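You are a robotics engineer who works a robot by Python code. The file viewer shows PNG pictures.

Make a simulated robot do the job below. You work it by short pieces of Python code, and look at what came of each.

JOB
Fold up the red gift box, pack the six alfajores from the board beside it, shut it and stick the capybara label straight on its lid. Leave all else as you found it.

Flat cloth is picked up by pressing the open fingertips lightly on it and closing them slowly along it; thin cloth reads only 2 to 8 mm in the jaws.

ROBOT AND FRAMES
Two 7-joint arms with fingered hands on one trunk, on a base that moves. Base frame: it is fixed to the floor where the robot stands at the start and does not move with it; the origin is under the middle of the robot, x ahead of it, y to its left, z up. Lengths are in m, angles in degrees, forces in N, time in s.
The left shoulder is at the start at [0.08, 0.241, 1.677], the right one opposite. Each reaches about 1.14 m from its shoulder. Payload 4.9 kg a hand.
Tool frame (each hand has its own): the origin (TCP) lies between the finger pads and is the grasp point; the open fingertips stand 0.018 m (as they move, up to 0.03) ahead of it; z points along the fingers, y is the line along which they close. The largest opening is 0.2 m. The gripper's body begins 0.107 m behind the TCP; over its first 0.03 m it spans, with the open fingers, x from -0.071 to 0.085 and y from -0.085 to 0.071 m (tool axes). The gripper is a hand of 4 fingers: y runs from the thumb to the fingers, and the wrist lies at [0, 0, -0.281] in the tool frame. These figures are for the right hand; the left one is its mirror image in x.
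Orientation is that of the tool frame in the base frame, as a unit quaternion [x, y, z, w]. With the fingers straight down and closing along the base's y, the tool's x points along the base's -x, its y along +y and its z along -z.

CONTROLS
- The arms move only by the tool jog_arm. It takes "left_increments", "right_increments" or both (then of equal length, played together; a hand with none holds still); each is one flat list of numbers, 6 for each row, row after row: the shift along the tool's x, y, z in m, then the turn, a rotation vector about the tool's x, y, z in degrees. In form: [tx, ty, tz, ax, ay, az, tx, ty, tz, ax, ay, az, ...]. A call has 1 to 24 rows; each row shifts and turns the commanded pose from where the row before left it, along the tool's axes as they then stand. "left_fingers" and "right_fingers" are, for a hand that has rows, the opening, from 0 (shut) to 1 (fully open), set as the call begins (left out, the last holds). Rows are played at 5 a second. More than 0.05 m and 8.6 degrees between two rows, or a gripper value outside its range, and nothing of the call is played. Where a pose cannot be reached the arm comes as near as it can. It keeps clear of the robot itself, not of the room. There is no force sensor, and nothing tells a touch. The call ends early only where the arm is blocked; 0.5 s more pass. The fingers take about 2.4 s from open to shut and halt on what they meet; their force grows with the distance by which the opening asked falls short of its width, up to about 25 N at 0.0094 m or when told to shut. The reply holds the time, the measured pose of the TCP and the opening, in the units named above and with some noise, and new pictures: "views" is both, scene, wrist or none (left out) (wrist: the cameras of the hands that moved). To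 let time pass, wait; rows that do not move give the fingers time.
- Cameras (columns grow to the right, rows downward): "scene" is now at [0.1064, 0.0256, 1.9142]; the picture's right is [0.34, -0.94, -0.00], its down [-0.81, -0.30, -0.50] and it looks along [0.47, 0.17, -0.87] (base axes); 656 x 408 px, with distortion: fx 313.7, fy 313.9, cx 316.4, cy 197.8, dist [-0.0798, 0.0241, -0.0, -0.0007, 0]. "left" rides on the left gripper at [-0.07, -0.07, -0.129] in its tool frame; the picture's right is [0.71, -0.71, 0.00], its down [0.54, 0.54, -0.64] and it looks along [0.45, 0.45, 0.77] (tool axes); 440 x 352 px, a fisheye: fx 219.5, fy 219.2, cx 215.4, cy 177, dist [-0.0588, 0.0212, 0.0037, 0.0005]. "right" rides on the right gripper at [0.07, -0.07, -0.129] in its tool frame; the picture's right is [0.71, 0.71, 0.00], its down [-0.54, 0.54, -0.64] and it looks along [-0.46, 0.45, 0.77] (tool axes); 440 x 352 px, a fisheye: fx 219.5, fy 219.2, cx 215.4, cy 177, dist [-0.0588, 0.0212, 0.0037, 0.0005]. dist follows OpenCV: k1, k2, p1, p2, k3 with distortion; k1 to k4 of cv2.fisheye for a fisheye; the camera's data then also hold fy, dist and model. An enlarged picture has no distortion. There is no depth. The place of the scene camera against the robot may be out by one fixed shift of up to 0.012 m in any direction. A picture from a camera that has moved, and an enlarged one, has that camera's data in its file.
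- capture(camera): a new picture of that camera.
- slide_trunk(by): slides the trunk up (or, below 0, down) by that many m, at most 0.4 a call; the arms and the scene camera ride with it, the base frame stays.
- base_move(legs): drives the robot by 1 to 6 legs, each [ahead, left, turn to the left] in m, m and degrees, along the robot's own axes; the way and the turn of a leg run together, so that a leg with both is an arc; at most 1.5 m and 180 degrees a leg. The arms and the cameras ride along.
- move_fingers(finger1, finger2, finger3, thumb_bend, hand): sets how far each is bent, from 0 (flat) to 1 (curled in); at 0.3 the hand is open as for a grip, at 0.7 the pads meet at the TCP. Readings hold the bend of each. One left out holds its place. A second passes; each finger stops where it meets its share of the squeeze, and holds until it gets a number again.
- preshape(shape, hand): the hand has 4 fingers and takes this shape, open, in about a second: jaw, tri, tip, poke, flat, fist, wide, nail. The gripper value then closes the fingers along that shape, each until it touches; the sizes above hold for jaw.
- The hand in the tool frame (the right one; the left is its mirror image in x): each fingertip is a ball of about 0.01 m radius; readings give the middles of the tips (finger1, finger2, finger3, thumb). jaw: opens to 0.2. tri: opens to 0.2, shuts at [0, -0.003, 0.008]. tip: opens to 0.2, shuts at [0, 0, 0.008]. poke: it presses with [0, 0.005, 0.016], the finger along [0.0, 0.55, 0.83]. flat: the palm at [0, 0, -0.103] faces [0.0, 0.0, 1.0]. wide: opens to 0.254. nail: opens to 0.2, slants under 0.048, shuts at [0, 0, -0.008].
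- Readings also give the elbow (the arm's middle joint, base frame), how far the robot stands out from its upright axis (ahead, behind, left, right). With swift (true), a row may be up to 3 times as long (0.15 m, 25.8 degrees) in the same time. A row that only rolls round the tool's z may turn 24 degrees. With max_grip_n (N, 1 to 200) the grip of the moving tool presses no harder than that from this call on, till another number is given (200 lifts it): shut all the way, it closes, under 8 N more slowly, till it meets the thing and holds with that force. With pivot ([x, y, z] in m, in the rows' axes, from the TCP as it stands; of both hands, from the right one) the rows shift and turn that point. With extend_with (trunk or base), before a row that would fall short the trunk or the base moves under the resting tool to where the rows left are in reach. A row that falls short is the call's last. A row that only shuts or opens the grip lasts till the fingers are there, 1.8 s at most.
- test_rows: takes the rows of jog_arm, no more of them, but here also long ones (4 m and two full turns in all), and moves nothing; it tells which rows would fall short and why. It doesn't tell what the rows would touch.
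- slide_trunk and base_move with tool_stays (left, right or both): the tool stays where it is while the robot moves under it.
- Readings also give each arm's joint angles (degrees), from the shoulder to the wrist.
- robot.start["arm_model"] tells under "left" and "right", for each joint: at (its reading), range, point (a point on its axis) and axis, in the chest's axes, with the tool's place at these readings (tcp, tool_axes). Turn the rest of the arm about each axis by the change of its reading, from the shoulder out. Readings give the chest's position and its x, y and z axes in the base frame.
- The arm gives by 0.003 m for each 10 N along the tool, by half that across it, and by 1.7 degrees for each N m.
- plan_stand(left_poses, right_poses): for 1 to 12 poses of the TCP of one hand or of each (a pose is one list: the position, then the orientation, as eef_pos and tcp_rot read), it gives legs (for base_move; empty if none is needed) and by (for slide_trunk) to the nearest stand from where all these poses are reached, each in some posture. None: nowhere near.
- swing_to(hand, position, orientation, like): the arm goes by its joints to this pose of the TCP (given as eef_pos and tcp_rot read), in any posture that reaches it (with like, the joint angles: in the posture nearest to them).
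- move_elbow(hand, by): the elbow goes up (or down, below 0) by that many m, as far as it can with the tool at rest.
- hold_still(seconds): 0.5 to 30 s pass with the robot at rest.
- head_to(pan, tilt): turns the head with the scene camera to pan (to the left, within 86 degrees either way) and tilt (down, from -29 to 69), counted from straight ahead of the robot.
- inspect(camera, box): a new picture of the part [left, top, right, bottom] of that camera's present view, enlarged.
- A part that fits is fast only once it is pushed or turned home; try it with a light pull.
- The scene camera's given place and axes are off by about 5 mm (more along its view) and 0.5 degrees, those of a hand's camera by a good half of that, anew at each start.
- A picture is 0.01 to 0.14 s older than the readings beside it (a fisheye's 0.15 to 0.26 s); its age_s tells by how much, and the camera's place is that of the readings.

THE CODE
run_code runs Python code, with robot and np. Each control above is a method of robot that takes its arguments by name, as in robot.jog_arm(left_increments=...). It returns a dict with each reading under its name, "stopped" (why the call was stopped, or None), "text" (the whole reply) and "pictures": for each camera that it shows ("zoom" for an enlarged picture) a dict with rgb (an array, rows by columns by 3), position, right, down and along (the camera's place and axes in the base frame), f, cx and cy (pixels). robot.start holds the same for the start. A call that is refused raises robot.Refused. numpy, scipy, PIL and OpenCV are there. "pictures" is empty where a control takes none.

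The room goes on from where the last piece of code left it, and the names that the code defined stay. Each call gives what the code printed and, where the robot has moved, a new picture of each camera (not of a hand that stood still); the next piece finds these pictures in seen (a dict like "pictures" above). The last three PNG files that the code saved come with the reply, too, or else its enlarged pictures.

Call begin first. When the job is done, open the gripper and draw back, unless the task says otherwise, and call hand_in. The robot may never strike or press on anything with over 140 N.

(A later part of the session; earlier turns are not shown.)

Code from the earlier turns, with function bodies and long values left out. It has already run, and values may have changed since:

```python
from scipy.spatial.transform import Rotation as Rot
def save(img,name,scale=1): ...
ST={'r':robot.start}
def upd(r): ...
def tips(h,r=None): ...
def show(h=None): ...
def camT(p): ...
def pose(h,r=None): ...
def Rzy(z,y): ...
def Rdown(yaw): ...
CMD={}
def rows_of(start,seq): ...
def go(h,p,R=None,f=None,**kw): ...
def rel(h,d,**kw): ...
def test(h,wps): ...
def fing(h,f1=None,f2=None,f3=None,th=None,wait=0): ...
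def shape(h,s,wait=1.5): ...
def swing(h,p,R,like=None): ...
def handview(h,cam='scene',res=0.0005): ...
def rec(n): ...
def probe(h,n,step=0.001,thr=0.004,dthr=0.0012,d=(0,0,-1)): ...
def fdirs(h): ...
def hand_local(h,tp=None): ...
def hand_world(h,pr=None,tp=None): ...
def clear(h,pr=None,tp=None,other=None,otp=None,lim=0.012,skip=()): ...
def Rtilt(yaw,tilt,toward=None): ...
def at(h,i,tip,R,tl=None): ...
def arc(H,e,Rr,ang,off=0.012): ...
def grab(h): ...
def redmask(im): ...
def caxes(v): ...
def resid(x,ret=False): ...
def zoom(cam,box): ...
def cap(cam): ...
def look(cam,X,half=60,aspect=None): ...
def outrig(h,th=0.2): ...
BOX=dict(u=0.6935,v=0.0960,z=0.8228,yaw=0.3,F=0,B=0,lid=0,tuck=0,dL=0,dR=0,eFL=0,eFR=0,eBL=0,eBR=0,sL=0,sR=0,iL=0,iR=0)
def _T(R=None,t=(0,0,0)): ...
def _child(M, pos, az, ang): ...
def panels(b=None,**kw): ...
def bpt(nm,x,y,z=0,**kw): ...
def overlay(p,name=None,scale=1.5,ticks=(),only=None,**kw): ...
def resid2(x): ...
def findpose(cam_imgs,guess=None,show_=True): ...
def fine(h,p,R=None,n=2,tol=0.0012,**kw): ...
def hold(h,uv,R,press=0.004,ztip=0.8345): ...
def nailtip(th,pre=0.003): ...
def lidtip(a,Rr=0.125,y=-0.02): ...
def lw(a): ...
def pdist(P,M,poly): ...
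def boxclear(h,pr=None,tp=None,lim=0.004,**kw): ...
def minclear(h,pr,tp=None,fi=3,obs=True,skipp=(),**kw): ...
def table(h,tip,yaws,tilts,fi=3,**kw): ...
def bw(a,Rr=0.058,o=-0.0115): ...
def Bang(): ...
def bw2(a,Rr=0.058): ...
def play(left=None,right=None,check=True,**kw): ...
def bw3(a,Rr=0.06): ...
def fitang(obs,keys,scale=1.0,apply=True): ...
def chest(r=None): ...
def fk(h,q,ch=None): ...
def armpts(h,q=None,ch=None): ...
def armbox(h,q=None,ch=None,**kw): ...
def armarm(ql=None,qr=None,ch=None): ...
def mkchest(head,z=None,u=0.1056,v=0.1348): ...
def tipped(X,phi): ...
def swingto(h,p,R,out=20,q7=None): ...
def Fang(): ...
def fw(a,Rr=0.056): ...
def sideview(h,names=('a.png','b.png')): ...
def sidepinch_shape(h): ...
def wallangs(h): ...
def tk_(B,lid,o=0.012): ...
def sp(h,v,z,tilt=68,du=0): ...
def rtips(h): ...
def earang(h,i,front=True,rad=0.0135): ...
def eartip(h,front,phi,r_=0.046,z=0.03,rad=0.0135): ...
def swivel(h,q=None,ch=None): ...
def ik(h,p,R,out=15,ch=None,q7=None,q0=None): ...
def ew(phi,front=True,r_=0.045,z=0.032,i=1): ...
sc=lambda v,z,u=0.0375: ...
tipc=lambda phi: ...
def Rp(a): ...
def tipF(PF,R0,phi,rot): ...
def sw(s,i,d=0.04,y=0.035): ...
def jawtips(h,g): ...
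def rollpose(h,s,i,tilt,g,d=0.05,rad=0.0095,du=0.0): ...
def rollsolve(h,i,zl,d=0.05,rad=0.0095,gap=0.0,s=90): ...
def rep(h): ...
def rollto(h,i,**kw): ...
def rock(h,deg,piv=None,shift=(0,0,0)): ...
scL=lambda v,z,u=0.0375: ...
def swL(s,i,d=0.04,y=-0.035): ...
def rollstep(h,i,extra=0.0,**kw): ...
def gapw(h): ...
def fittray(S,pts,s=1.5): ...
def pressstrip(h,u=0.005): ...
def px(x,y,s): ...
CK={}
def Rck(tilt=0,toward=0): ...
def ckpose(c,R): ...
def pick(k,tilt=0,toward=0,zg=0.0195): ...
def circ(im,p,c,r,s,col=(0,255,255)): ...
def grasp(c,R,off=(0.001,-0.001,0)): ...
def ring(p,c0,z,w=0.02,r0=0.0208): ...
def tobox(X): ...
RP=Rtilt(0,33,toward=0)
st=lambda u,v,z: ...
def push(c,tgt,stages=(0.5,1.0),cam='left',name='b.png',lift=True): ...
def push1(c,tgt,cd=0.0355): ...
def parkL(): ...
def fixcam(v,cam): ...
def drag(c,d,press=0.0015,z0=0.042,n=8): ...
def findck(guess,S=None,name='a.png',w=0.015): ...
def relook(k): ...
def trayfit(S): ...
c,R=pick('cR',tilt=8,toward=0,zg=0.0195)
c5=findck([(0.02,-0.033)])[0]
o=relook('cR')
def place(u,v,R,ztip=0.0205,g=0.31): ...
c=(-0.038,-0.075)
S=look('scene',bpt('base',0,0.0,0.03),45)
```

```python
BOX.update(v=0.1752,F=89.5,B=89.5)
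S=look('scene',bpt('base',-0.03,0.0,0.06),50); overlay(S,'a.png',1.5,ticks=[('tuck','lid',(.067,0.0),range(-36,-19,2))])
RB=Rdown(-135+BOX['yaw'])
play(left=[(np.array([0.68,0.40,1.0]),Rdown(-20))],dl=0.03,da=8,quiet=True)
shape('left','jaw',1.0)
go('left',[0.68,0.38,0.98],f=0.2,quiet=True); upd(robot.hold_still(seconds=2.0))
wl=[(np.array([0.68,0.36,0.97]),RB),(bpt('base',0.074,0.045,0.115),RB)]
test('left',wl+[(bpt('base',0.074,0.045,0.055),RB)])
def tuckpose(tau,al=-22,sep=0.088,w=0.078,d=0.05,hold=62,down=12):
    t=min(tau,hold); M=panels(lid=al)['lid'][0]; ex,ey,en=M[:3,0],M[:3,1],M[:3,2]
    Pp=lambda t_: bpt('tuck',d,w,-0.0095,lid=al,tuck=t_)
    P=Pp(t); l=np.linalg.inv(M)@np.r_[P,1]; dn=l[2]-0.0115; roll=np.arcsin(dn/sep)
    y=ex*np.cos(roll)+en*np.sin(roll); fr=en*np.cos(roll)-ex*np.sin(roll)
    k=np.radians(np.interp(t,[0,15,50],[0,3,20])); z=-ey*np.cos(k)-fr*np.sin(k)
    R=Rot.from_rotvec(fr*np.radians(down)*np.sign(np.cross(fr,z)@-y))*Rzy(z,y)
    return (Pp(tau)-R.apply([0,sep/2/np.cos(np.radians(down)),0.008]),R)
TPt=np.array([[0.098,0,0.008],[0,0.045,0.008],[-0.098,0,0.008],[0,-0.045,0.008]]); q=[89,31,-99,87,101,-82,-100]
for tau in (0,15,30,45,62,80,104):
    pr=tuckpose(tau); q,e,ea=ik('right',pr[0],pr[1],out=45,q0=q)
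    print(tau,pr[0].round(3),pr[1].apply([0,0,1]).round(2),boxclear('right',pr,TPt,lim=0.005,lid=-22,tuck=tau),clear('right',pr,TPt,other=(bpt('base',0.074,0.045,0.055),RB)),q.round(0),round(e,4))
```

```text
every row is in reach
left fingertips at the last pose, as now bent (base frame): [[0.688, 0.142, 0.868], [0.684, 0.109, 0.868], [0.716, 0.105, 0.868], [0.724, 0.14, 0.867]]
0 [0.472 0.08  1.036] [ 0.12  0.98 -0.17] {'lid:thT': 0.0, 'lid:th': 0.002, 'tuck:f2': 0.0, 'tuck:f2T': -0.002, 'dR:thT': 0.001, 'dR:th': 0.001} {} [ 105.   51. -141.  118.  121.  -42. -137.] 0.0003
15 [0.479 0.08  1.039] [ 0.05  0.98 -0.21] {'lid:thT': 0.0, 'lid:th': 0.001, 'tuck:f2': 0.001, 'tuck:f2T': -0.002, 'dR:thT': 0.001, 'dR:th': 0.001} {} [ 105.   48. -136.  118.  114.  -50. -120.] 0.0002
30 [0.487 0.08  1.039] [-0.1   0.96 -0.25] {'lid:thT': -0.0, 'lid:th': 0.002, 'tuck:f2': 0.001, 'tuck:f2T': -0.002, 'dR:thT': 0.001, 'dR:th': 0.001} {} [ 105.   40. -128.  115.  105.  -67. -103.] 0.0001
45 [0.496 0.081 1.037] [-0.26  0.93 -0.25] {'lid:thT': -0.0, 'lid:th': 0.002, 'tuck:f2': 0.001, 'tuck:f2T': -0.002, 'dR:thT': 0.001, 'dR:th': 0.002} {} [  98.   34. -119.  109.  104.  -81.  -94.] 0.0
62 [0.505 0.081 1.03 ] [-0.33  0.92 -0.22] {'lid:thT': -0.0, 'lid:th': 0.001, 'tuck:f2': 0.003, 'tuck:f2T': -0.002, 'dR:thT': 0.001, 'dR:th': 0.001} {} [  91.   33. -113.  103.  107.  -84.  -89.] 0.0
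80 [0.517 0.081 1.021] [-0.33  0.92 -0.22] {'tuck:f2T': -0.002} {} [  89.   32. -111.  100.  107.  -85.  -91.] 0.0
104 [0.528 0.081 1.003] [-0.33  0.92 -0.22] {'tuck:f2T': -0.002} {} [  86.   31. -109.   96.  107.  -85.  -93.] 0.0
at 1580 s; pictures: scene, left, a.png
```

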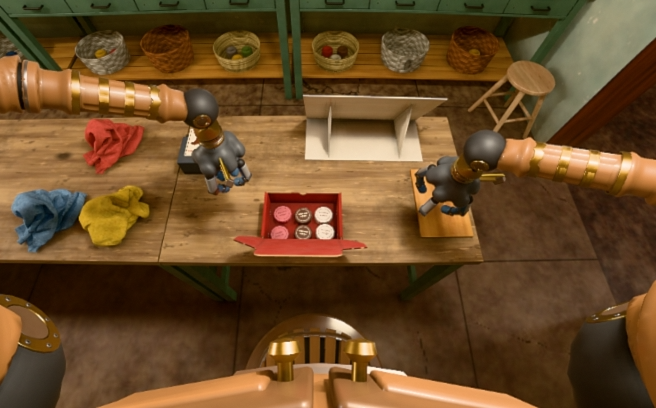

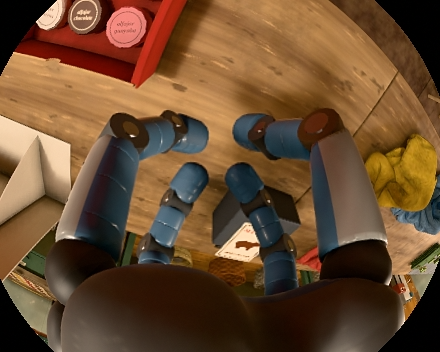

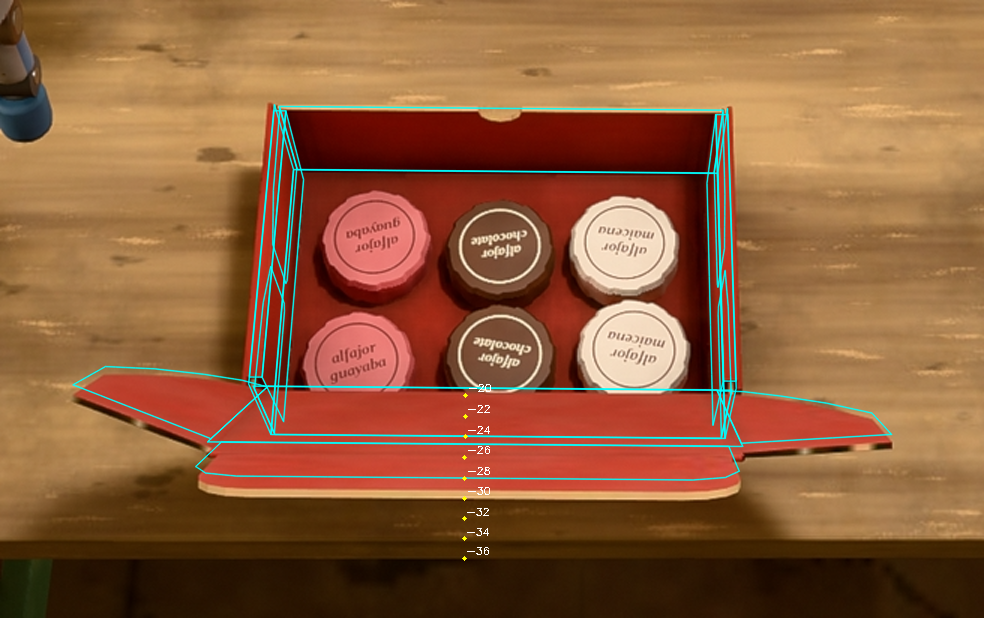

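```python
BOX['lid']=-29.5
play(left=wl,dl=0.03,da=8,quiet=True)
go('left',bpt('base',0.0745,0.045,0.075),dl=0.015,quiet=True)
fine('left',bpt('base',0.0742,0.045,0.056),dl=0.01)
go('left',CMD['left'][0],f=0.0,grip=18,quiet=True); upd(robot.hold_still(seconds=1.0))
rel('left',[0,0,-0.0025],dl=0.002,quiet=True); rep('left')
def tuckpose(tau,al=-22,sep=0.088,w=0.078,d=0.05,hold=62,down=12,gap=0.0):
    t=min(tau,hold); M=panels(lid=al)['lid'][0]; ex,ey,en=M[:3,0],M[:3,1],M[:3,2]
    Pp=lambda t_: bpt('tuck',d,w,-0.0095-gap,lid=al,tuck=t_)
    P=Pp(t); l=np.linalg.inv(M)@np.r_[P,1]; dn=l[2]-0.0115-gap; roll=np.arcsin(dn/sep)
    y=ex*np.cos(roll)+en*np.sin(roll); fr=en*np.cos(roll)-ex*np.sin(roll)
    k=np.radians(np.interp(t,[0,15,50],[8,8,20])); z=-ey*np.cos(k)-fr*np.sin(k)
    R=Rot.from_rotvec(fr*np.radians(down)*np.sign(np.cross(fr,z)@-y))*Rzy(z,y)
    return (Pp(tau)-R.apply([0,sep/2/np.cos(np.radians(down)),0.008]),R)
pin=tuckpose(0,al=-29.5,gap=0.008)
pre=(pin[0]+[0,-0.11,0.0],pin[1])
for o in (20,45,70):
    for pr in (pre,pin):
        q,e,ea=ik('right',pr[0],pr[1],out=o,q0=[89,31,-99,87,101,-82,-100]); print(o,q.round(0),round(e,4),round(ea,1))
for k in np.linspace(0,1,6): print(boxclear('right',(pre[0]+(pin[0]-pre[0])*k,pin[1]),TPt,lim=0.006))
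w=[(np.array([0.58,-0.16,1.02]),Rtilt(100,40,toward=90)),pre,pin]
test('right',w+[tuckpose(t) for t in (0,30,62,104)])
```

```text
left fine err [ 0.0015 -0.0008 -0.0001]
left tips [[0.0657, 0.0532, 0.0493], [0.0661, 0.0356, 0.0485], [0.0833, 0.0371, 0.0477], [0.0831, 0.0512, 0.0486]] bend [0.69, 0.69, 0.7, 0.69] errL [ 0.0018 -0.0008  0.0023] errR [-0.0014  0.0008  0.0009]
20 [ 105.   63. -138.  116.  132.  -49. -164.] 0.0008 0.3
20 [ 105.   53. -141.  121.  115.  -42. -149.] 0.0006 0.2
45 [ 105.   63. -138.  116.  132.  -49. -164.] 0.0005 0.2
45 [ 105.   53. -141.  121.  115.  -42. -149.] 0.0003 0.1
70 [ 105.   63. -138.  116.  133.  -49. -164.] 0.0002 0.1
70 [ 105.   53. -142.  121.  115.  -42. -149.] 0.0 0.0
{}
{}
{}
{}
{'tuck:f2T': 0.006}
{}
every row is in reach
right fingertips at the last pose, as now bent (base frame): [[0.494, 0.008, 1.002], [0.531, 0.024, 1.038], [0.571, 0.024, 1.001], [0.534, 0.008, 0.964]]
at 1591 s; pictures: scene, left
```

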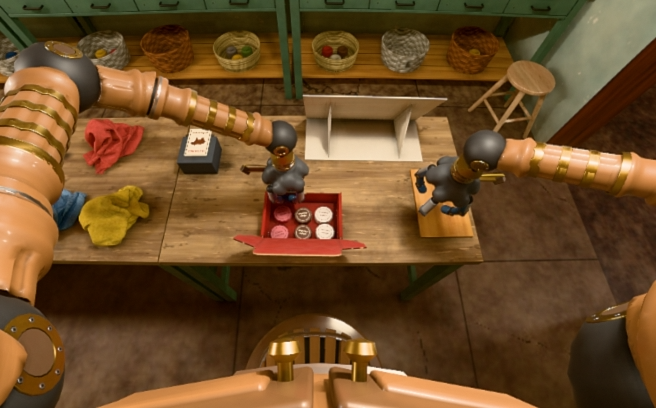

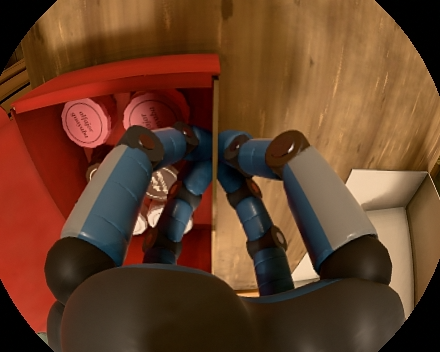

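```python
play(right=w[:1],dl=0.03,da=7)
fing('right',0.38,0.565,0.38,0.565,wait=1.0); print(ST['r']['right_fingertips'])
play(right=[pre],dl=0.025,da=6); show('right')
S=look('scene',bpt('base',-0.1,-0.05,0.15),55); overlay(S,'a.png',1.5,only=['lid','tuck','dR','B'])
overlay(cap('right'),'b.png',2,only=['lid','tuck','dR','B'])
```

```text
right at [ 0.5787 -0.1583  1.0227] err [-0.0013  0.0017  0.0027] 0.4 deg
[[0.061, 0.0, 0.0122], [0.0004, 0.0452, 0.0083], [-0.0635, 0.0007, 0.0119], [0.0006, -0.0449, 0.0082]]
right at [ 0.4506 -0.0265  1.0336] err [-0.0022  0.0032  0.0029] 0.2 deg
right p [ 0.4506 -0.0265  1.0336] z [ 0.092  0.968 -0.233] y [-0.801  0.211  0.56 ] gap 0.0797 bend [0.4, 0.56, 0.39, 0.56] q [107.2, 62.0, -138.1, 117.0, 130.0, -49.8, -162.3]
at 1598 s; pictures: scene, right, a.png, b.png
```

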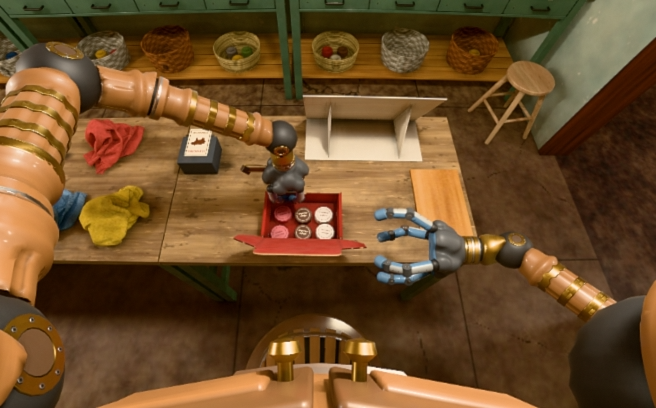

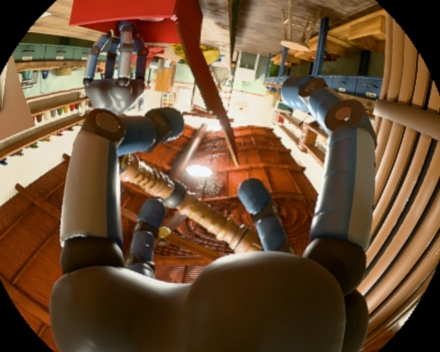

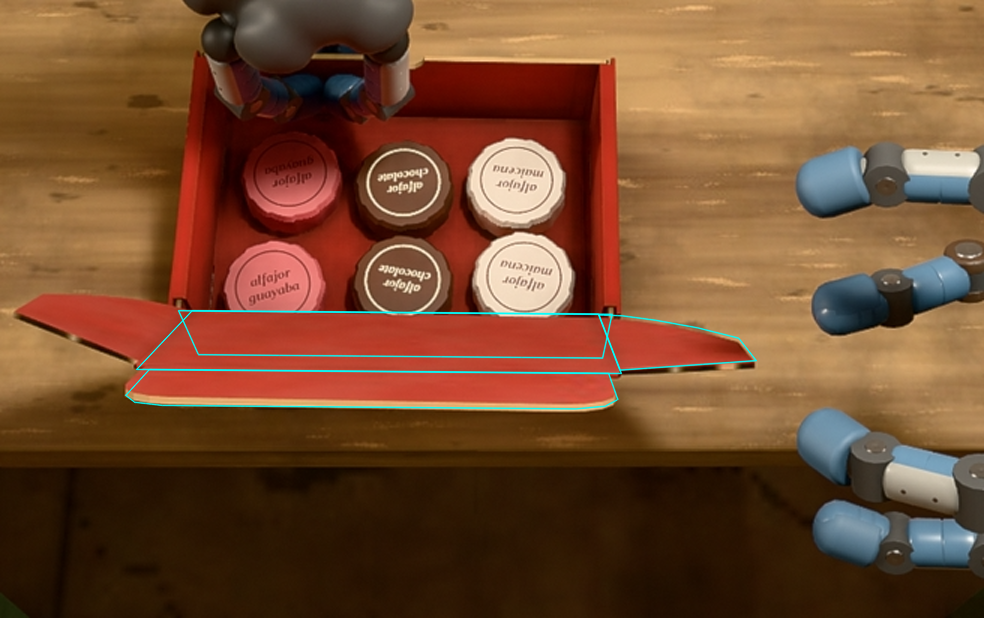

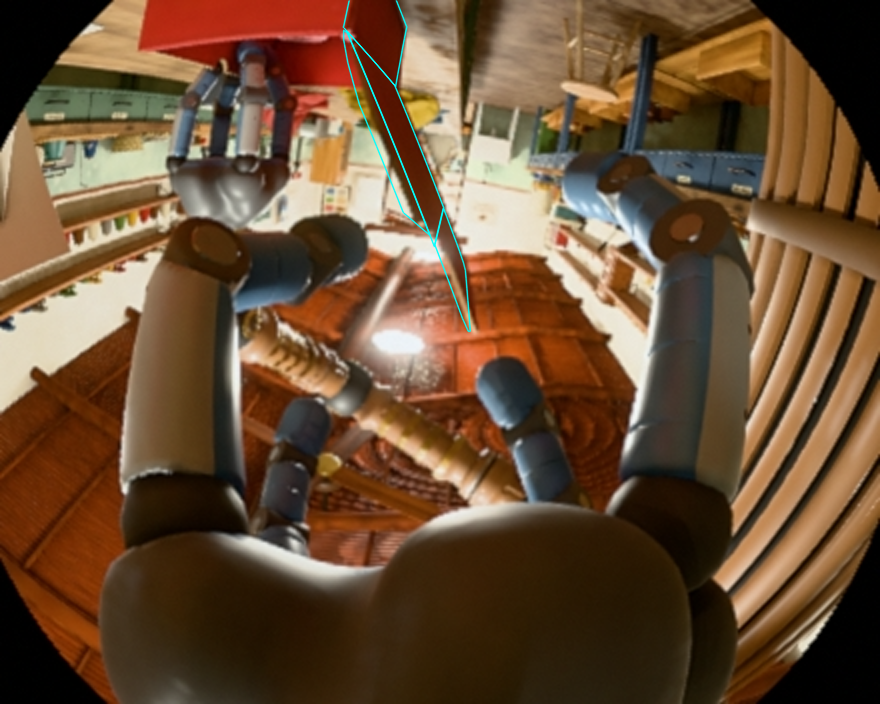

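```python
print(ST['r']['right_fingertips'])
play(right=[pin],dl=0.015,da=4)
play(right=[tuckpose(0,al=-25,gap=0.002)]+[tuckpose(t) for t in (10,20,30,40,50,62)],dl=0.006,da=3,tol=0.012)
def lidframe(h,**kw):
    M=np.linalg.inv(panels(**kw)['lid'][0]); return ((M@np.c_[tips(h),np.ones(4)].T).T[:,:3]-[0.145,0,0]).round(4).tolist()
print(lidframe('right',lid=-22),ST['r']['right_bend'])
S=look('scene',bpt('base',-0.08,-0.03,0.15),55); overlay(S,'a.png',1.5,only=['lid','tuck','dR','B'],lid=-22,tuck=62)
overlay(cap('right'),'b.png',2,only=['lid','tuck','dR','B'],lid=-22,tuck=62)
```

```text
[[0.0821, -0.0001, 0.0088], [0.0004, 0.0452, 0.0083], [-0.0865, 0.0006, 0.0093], [0.0006, -0.0449, 0.0082]]
right at [0.4524 0.0825 1.0322] err [-0.0004  0.0021  0.0015] 0.2 deg
right at [0.5051 0.0823 1.0344] err [0.0004 0.0017 0.004 ] 1.1 deg
[[0.0256, 0.1153, -0.0509], [0.042, 0.0767, 0.0358], [-0.0378, 0.0561, 0.1059], [-0.0441, 0.0962, 0.0164]] [0.38, 0.54, 0.38, 0.56]
at 1605 s; pictures: scene, right, a.png, b.png
```

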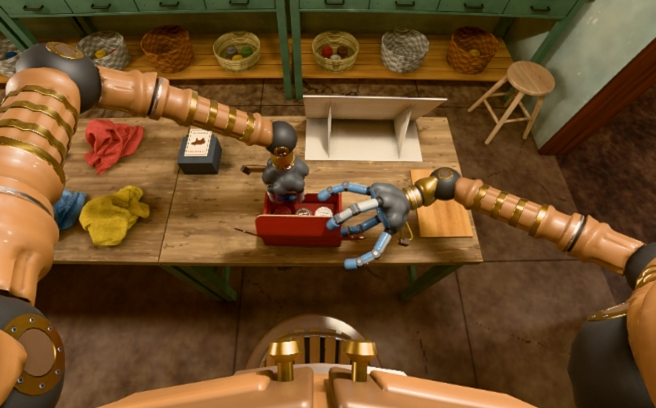

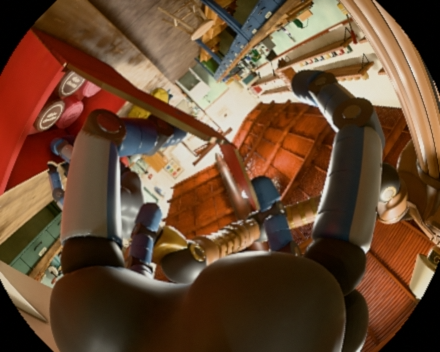

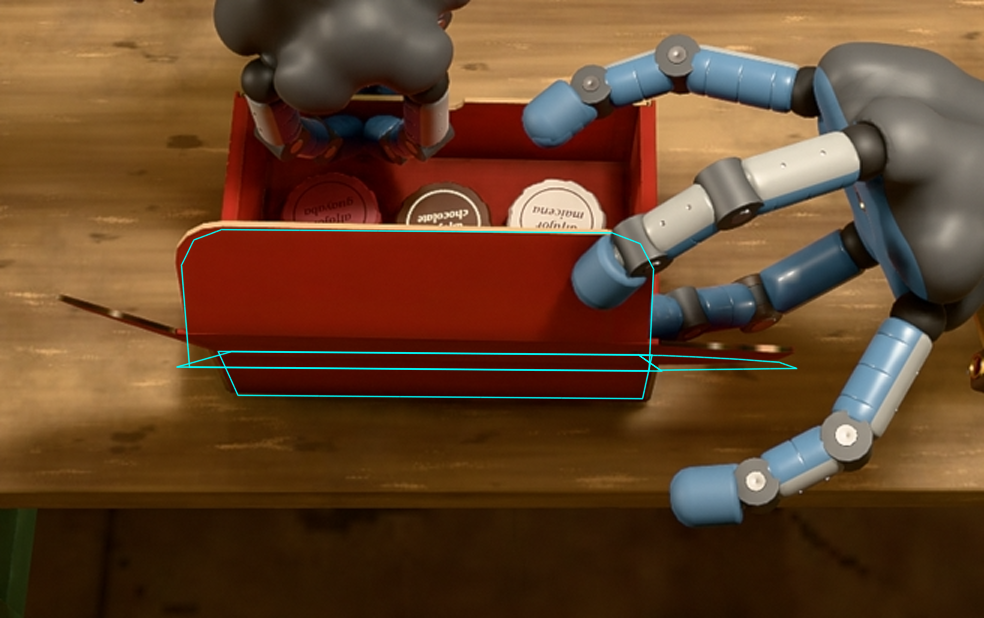

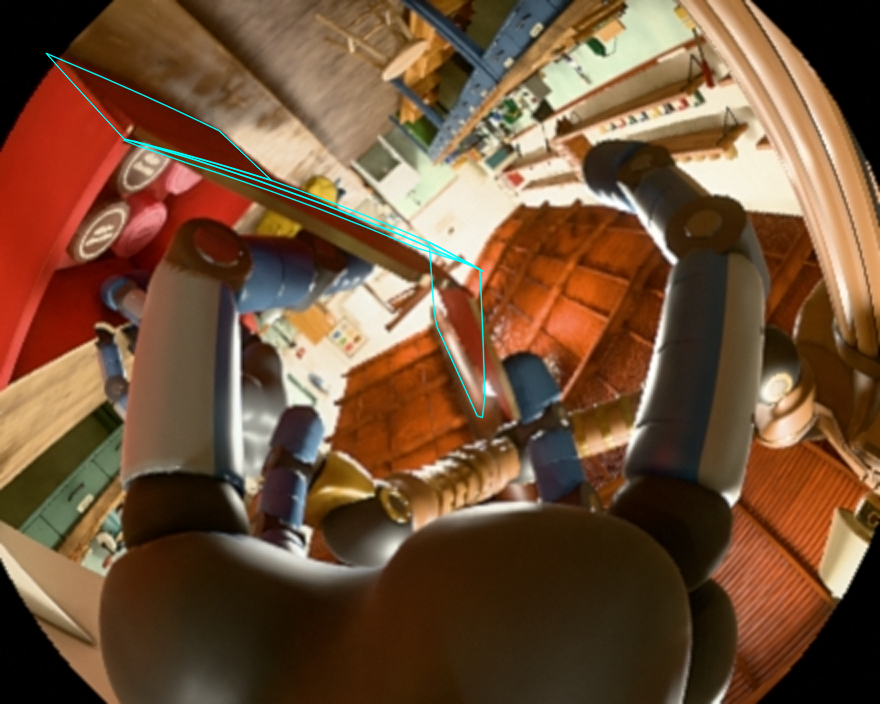

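```python
def fitlid(S,ptsT,ptsD=(),s=1.5,apply=False):
    obs=[(S,'tuck',.067,0.0)+tuple(ptsT[0])+(s,)]+[(S,'lid',.145,y)+tuple(p)+(s,) for y,p in zip((-.1055,.1055),ptsT[1:])]
    fitang(obs,['lid','tuck'],apply=apply)
BOX['tuck']=50; BOX['lid']=-20
fitlid(S,[(417,226),(178,338),(659,342)])
for t in (70,78,86,94): print(t,boxclear('right',tuckpose(t,hold=78),lim=0.002,lid=-19,tuck=t-14))
play(right=[tuckpose(t,hold=78) for t in (70,78,86,94)],dl=0.005,da=3,tol=0.012)
print(lidframe('right',lid=-22),ST['r']['right_bend'])
S=look('scene',bpt('base',-0.08,-0.03,0.15),55); overlay(S,'a.png',1.5,only=['lid','tuck','dR','B'],lid=-19,tuck=80)
overlay(cap('right'),'b.png',2,only=['lid','tuck','dR','B'],lid=-19,tuck=80)
```

```text
{'lid': np.float64(-17.1529), 'tuck': np.float64(41.6215)} res mm [1.  0.3 1. ]
70 {'lid:thT': -0.002, 'lid:th': -0.001, 'tuck:f2': -0.001, 'tuck:f2T': -0.005, 'dR:thT': -0.002, 'dR:th': -0.002}
78 {'lid:thT': -0.002, 'lid:th': -0.001, 'tuck:f2': -0.001, 'tuck:f2T': -0.006, 'dR:thT': -0.001, 'dR:th': -0.001}
86 {'lid:thT': 0.001, 'lid:th': 0.002, 'tuck:f2': -0.0, 'tuck:f2T': -0.006, 'dR:thT': 0.001, 'dR:th': 0.001}
94 {'tuck:f2': 0.0, 'tuck:f2T': -0.007}
right at [0.5203 0.0813 1.0138] err [-0.0006  0.0007  0.0035] 0.4 deg
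[[0.0091, 0.1169, -0.0408], [0.0199, 0.0761, 0.0493], [-0.0704, 0.0566, 0.108], [-0.0713, 0.0968, 0.0161]] [0.38, 0.52, 0.38, 0.55]
at 1607 s; pictures: scene, right, a.png, b.png
```

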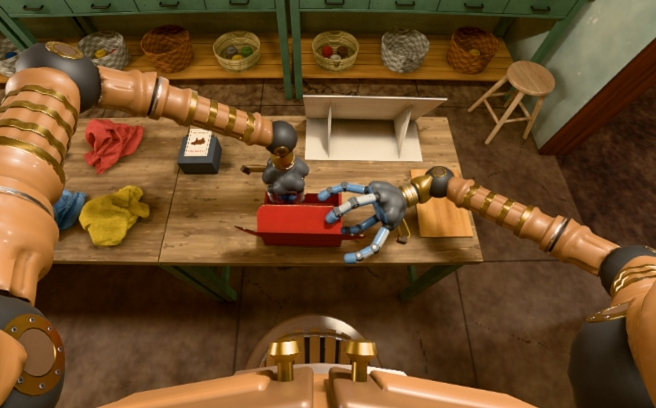

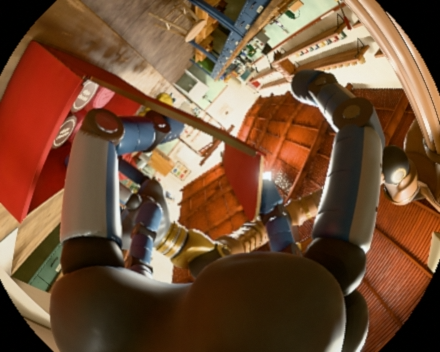

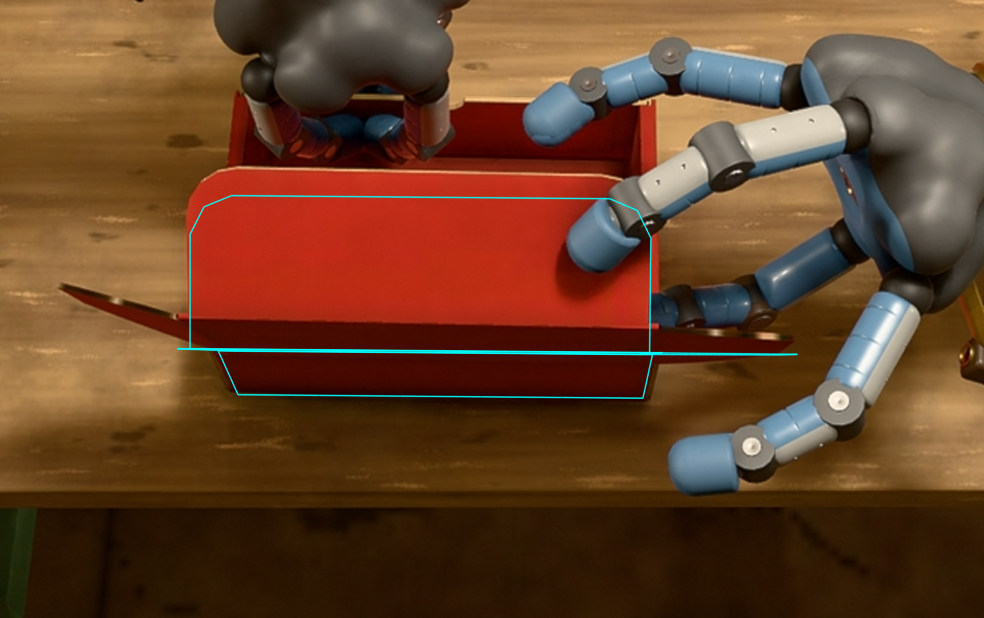

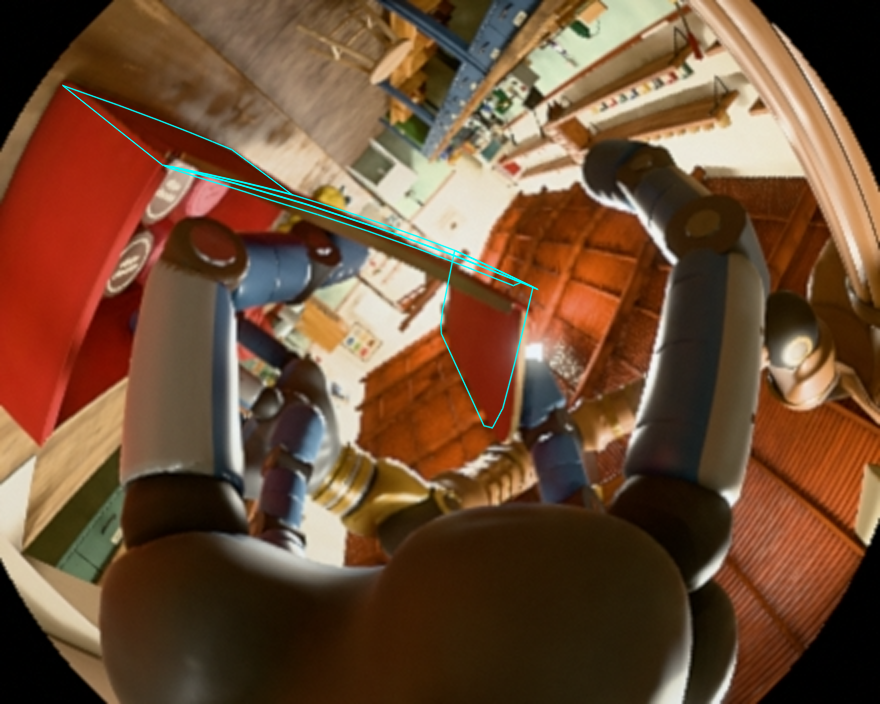

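```python
fitlid(S,[(420,171),(179,319),(659,327)],apply=True)
M=panels()['lid'][0]; ex,en=M[:3,0],M[:3,2]
rel('right',-ex*0.013+en*0.005,dl=0.004,tol=0.012)
print(lidframe('right'),ST['r']['right_bend'])
S=look('scene',bpt('base',-0.08,-0.03,0.15),55); overlay(S,'a.png',1.5,only=['lid','tuck','dR','B'],tuck=90)
Rr=look('right',bpt('tuck',0.01,0.1),70); overlay(Rr,'b.png',1.8,only=['lid','tuck'],tuck=90,ticks=[('tuck','tuck',(.05,0.1),range(70,116,5))])
```

```text
{'lid': np.float64(-14.3141), 'tuck': np.float64(70.7795)} res mm [0.  0.9 1.4]
right at [0.5299 0.0812 1.0024] err [0.0008 0.0006 0.0033] 0.4 deg
[[-0.0112, 0.1167, -0.0548], [0.0172, 0.0754, 0.0323], [-0.0701, 0.0569, 0.1035], [-0.0872, 0.0959, 0.0111]] [0.38, 0.5, 0.38, 0.55]
at 1608 s; pictures: scene, right, a.png, b.png
```

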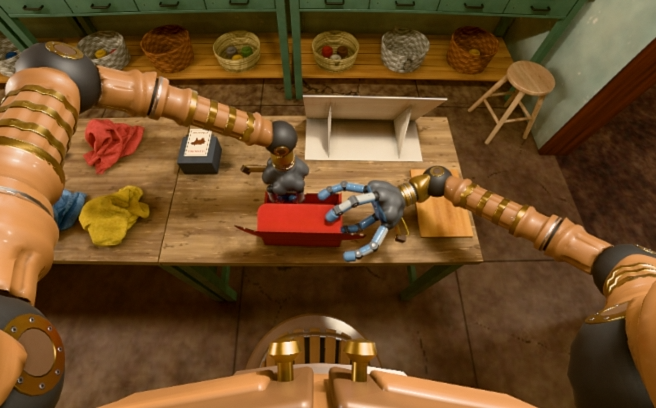

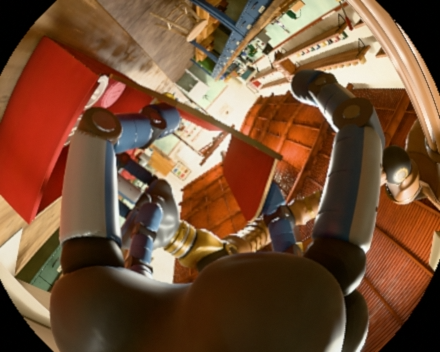

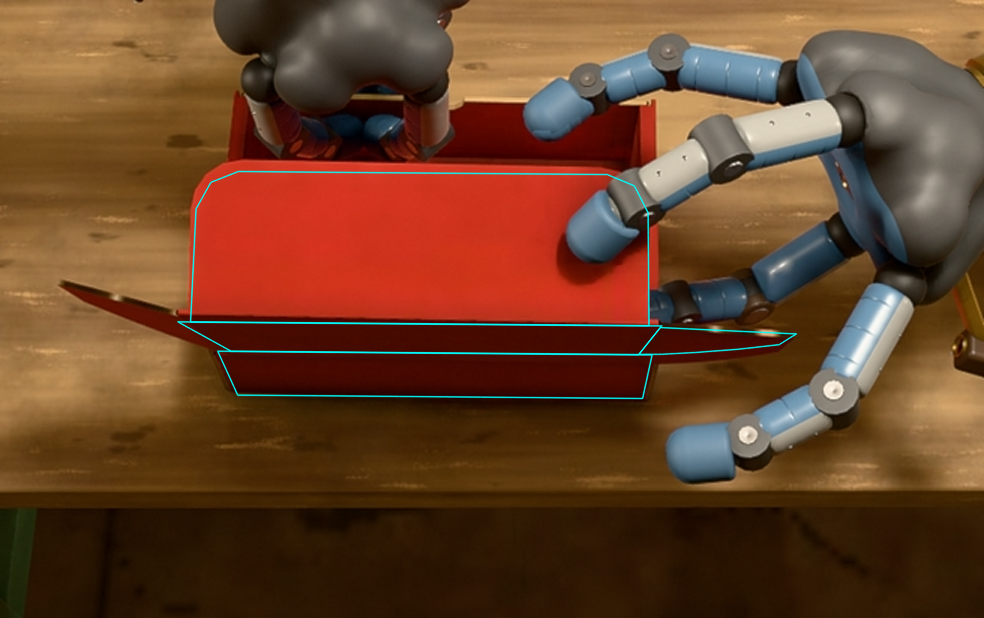

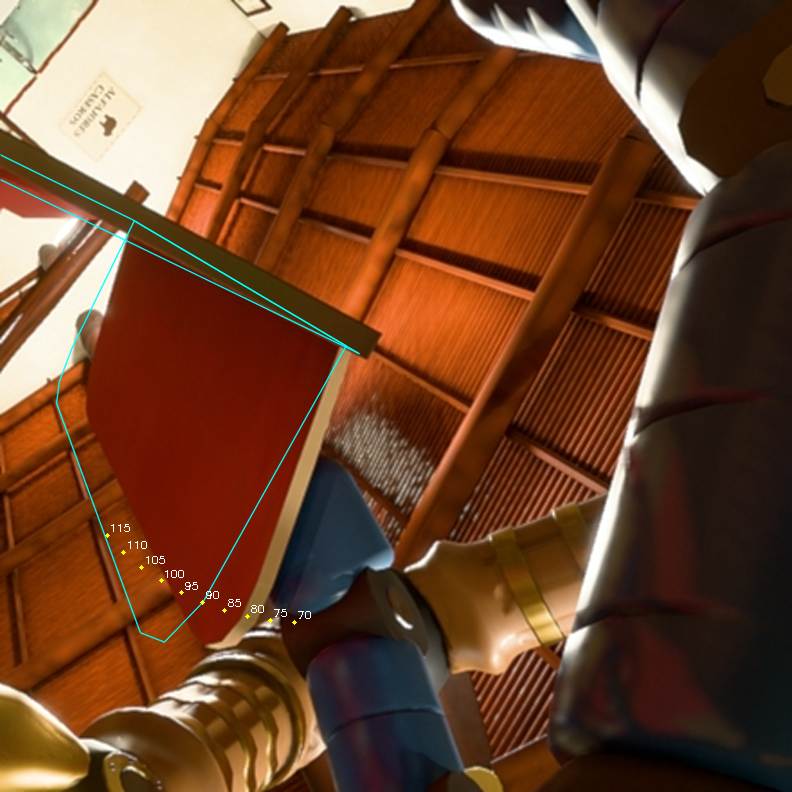

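```python
BOX['lid']=-13.7; ims=[]
for k in range(2):
    rel('right',-ex*0.009+en*0.002,dl=0.004,tol=0.012,quiet=True)
    print(lidframe('right'),ST['r']['right_bend'],(pose('right')[0]-CMD['right'][0]).round(4))
    Rr=look('right',bpt('tuck',0.02,0.1,tuck=90),70); ims.append(overlay(Rr,None,1.4,only=['lid','tuck'],tuck=95,ticks=[('tuck','tuck',(.05,0.1),range(70,116,5))]))
save(np.hstack(ims),'b.png')
```

```text
[[-0.0193, 0.118, -0.0559], [0.0151, 0.0754, 0.0302], [-0.077, 0.0578, 0.1027], [-0.0948, 0.0969, 0.0105]] [0.38, 0.48, 0.38, 0.55] [-0.0013 -0.0005  0.004 ]
[[-0.0291, 0.1184, -0.0521], [0.0099, 0.0765, 0.0342], [-0.0863, 0.0585, 0.1068], [-0.1044, 0.0974, 0.0145]] [0.38, 0.46, 0.38, 0.55] [ 0.0006 -0.0011  0.0039]
at 1610 s; pictures: scene, right, b.png
```

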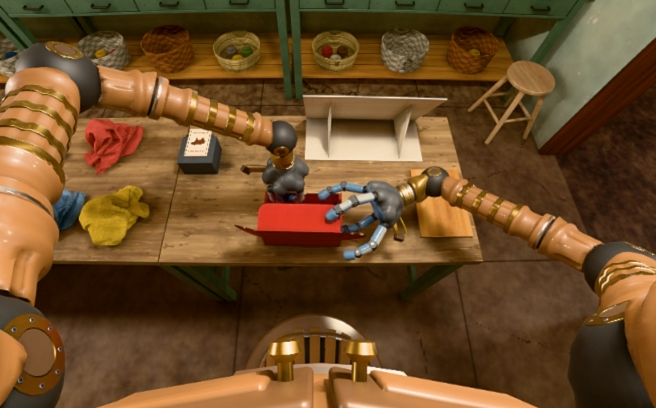

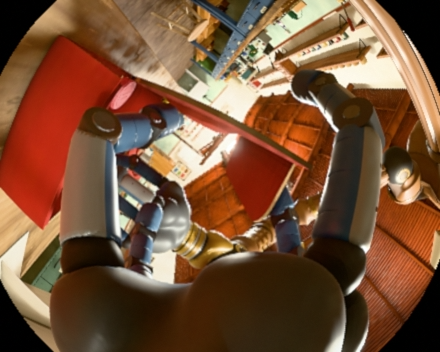

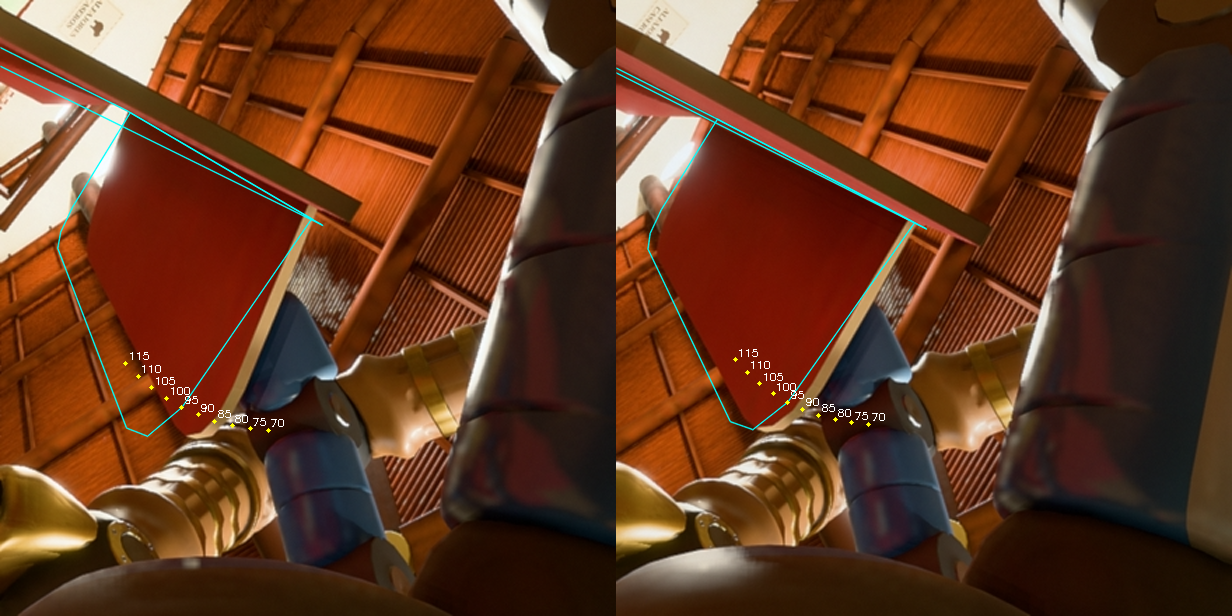

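```python
ims=[]
rel('right',-ex*0.011+en*0.001,dl=0.004,tol=0.012,quiet=True)
print(lidframe('right'),ST['r']['right_bend'],(pose('right')[0]-CMD['right'][0]).round(4))
Rr=look('right',bpt('tuck',0.02,0.1,tuck=95),70); ims.append(overlay(Rr,None,1.4,only=['lid','tuck'],tuck=100,ticks=[('tuck','tuck',(.05,0.1),range(80,121,5))]))
save(np.hstack(ims),'b.png')
```

```text
[[-0.0405, 0.1183, -0.0521], [0.0059, 0.0752, 0.0346], [-0.0982, 0.0585, 0.1067], [-0.116, 0.0975, 0.0144]] [0.38, 0.44, 0.38, 0.55] [-0.0004 -0.001   0.003 ]
at 1611 s; pictures: scene, right, b.png
```

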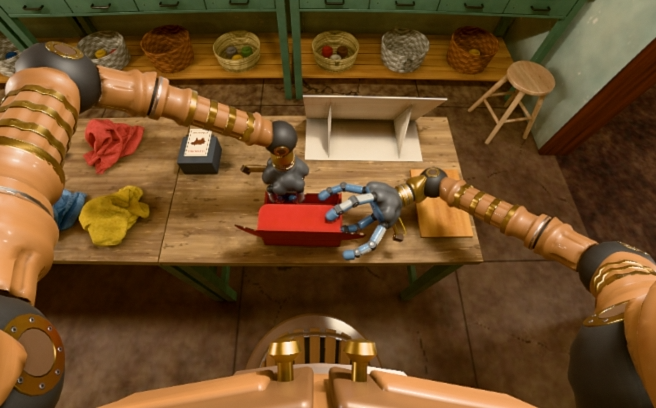

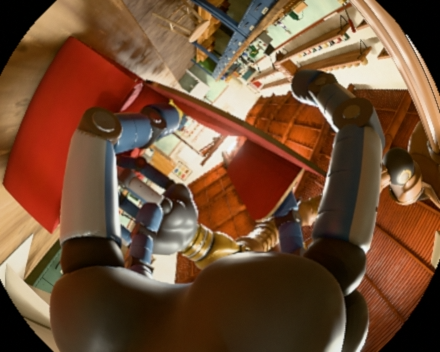

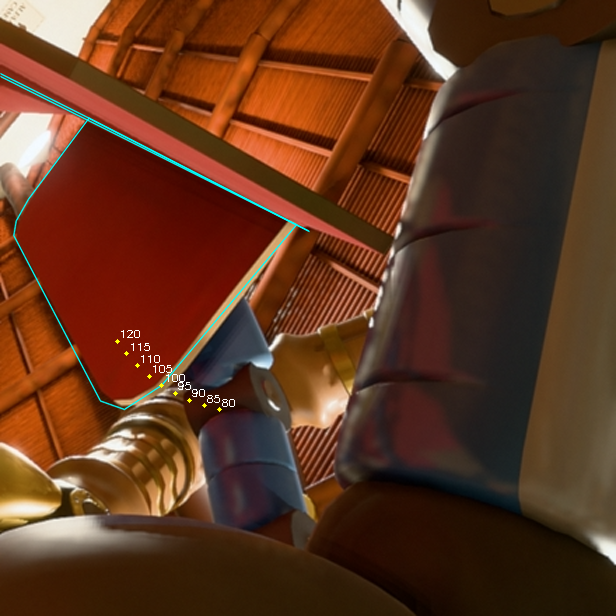

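```python
rel('right',ex*0.066-en*0.004,dl=0.008,tol=0.012,quiet=True)
print(lidframe('right'),ST['r']['right_bend'])
rel('right',[0.01,-0.10,0.0],dl=0.015,quiet=True)
S=look('scene',bpt('base',-0.08,-0.03,0.15),55); save(S['rgb'],'c.png',1.5); overlay(S,'a.png',1.5,only=['lid','tuck','dR','dL','B','F'],lid=-24,tuck=65)
overlay(cap('right'),'b.png',2,only=['lid','tuck','dR','B'],lid=-24,tuck=65)
```

```text
[[0.0239, 0.1156, -0.0574], [0.0654, 0.0733, 0.0288], [-0.0337, 0.0566, 0.1017], [-0.0515, 0.0956, 0.0094]] [0.38, 0.45, 0.38, 0.55]
at 1615 s; pictures: scene, right, c.png, a.png, b.png
```

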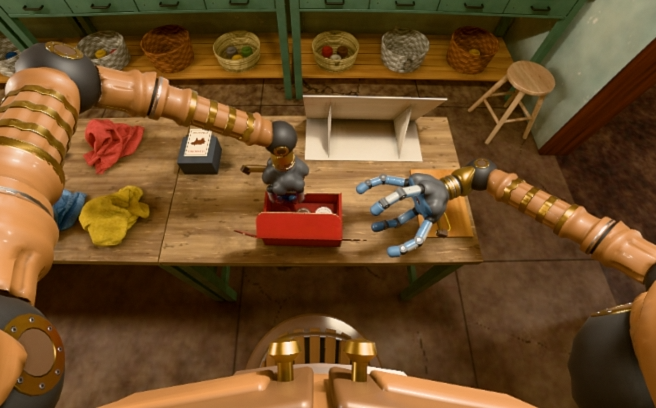

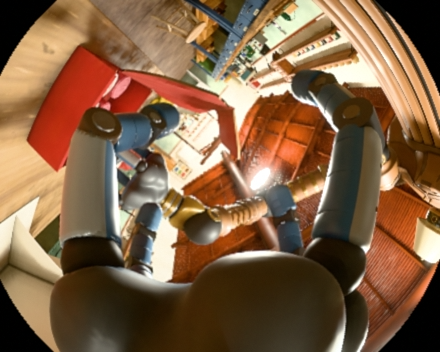

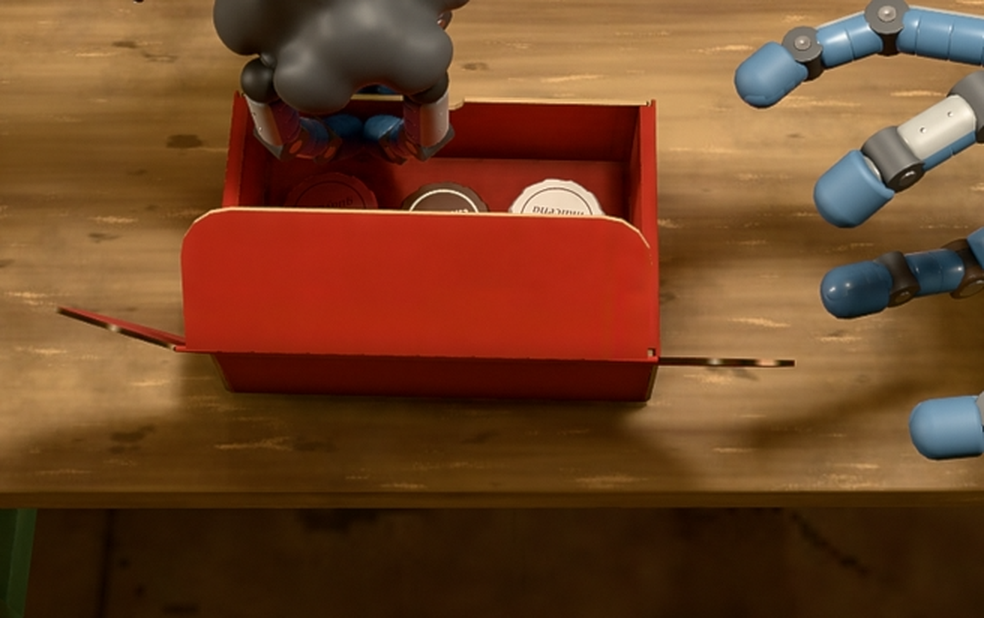

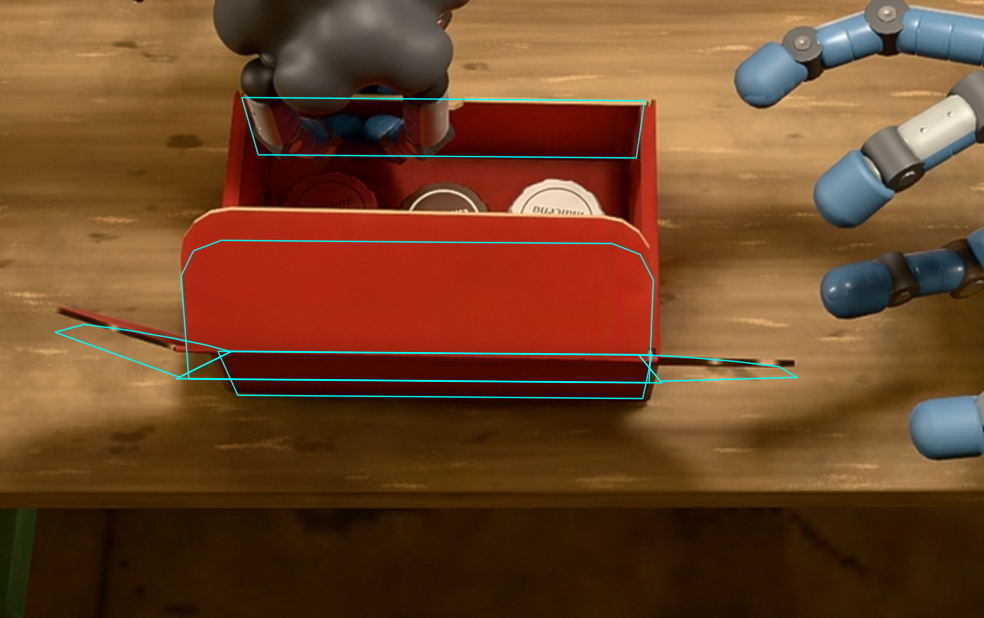

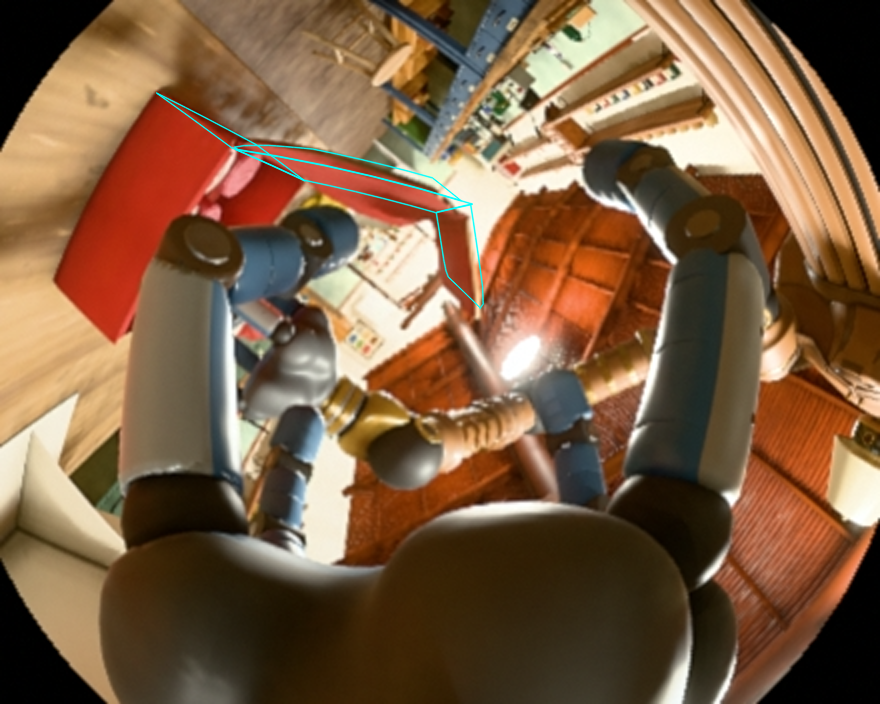

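```python
BOX.update(tuck=65,lid=-19.5)
fitang([(S,'tuck',.067,0,416,212,1.5),(S,'lid',.145,-.1055,177,350,1.5),(S,'lid',.145,.1055,661,359,1.5),(S,'sL',.074,-.0745,238,91,1.5),(S,'sR',.074,.0745,654,100,1.5),(S,'dR',.0635,-.115,794,363,1.5),(S,'dL',.0635,.115,58,309,1.5)],['u','v','yaw','lid','tuck','dR','dL'])
def dustpose(h,de,al,g=0.27,x=0.048,y=0.088,yawf=5,roll=0,rad=0.0095):
    nm='dR' if h=='right' else 'dL'; s=1 if h=='right' else -1
    M=panels(lid=al)['lid'][0]; ex,ey,en=M[:3,0],M[:3,1],M[:3,2]
    U=bpt(nm,x,-s*y,-rad,lid=al,**{nm:de}); k=np.radians(yawf)
    z=-s*ey*np.cos(k)+en*np.sin(k); e=en*np.cos(k)+s*ey*np.sin(k)
    a=np.radians(45+90*roll); R=Rzy(z,e*np.cos(a)+ex*np.sin(a)); sep=(0.01+0.1*g)*np.sqrt(2)
    return (U+e*sep/2-z*0.008,R)
DS=[(-8,-19.5),(12,-12),(35,-11),(60,-12),(80,-16),(100,-19)]
for roll in (0,-1,1):
    q=[89,31,-99,87,101,-82,-50-90*roll]
    for de,al in DS[::2]+DS[-1:]:
        pr=dustpose('right',de,al,roll=roll); tp=jawtips('right',0.27); q,e,ea=ik('right',pr[0],pr[1],out=45,q0=q)
        print(roll,de,pr[0].round(3),{k:v for k,v in boxclear('right',pr,tp,lim=0.006,lid=al,dR=max(de,0)).items()},clear('right',pr,tp),q.round(0),round(e,4))
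```

```text
{'u': np.float64(0.6064), 'v': np.float64(0.1741), 'yaw': np.float64(-0.7443), 'lid': np.float64(-19.9792), 'tuck': np.float64(63.5155), 'dR': np.float64(-0.8685), 'dL': np.float64(15.6631)} res mm [0.6 0.5 0.2 1.5 1.4 0.8 0.8]
0 -8 [0.508 0.013 0.98 ] {'dR:f1T': 0.005, 'dR:thT': 0.005} {} [ 105.   43. -134.   95.  136.  -65.  -92.] 0.0003
0 35 [0.556 0.014 0.989] {'dR:f1T': -0.002, 'dR:thT': -0.002} {} [ 105.   35. -125.   92.  127.  -70.  -75.] 0.0001
0 80 [0.573 0.041 0.999] {'dR:f1T': -0.002, 'dR:thT': -0.002} {} [ 105.   31. -122.   93.  123.  -71.  -76.] 0.0
0 100 [0.57  0.058 1.002] {'dR:f1': 0.005, 'dR:f1T': -0.002, 'dR:thT': -0.002, 'dR:th': 0.005} {} [ 105.   31. -124.   94.  123.  -69.  -79.] 0.0
-1 -8 [0.508 0.013 0.98 ] {'dR:thT': 0.005, 'dR:f3T': 0.005} {} [ 105.   43. -134.   95.  136.  -65.   -2.] 0.0003
-1 35 [0.556 0.014 0.989] {'dR:thT': -0.002, 'dR:f3T': -0.002} {} [ 105.   35. -125.   92.  127.  -70.   15.] 0.0001
-1 80 [0.573 0.041 0.999] {'dR:thT': -0.002, 'dR:f3T': -0.002} {} [ 105.   31. -122.   93.  123.  -71.   14.] 0.0
-1 100 [0.57  0.058 1.002] {'dR:f3': 0.005, 'dR:thT': -0.002, 'dR:th': 0.005, 'dR:f3T': -0.002} {} [ 105.   31. -124.   94.  123.  -69.   11.] 0.0
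1 -8 [0.508 0.013 0.98 ] {'dR:f1T': 0.005, 'dR:f2T': 0.005} {} [ 105.   40. -129.   96.  127.  -68. -170.] 0.0096
1 35 [0.556 0.014 0.989] {'dR:f1T': -0.002, 'dR:f2T': -0.002} {} [ 105.   35. -125.   92.  127.  -70. -165.] 0.0001
1 80 [0.573 0.041 0.999] {'dR:f1T': -0.002, 'dR:f2T': -0.002} {} [ 105.   31. -122.   93.  123.  -71. -166.] 0.0
1 100 [0.57  0.058 1.002] {'dR:f1': 0.005, 'dR:f2': 0.005, 'dR:f1T': -0.002, 'dR:f2T': -0.002} {} [ 105.   31. -124.   94.  123.  -69. -169.] 0.0
at 1615 s; pictures: none, as the robot has not moved
```

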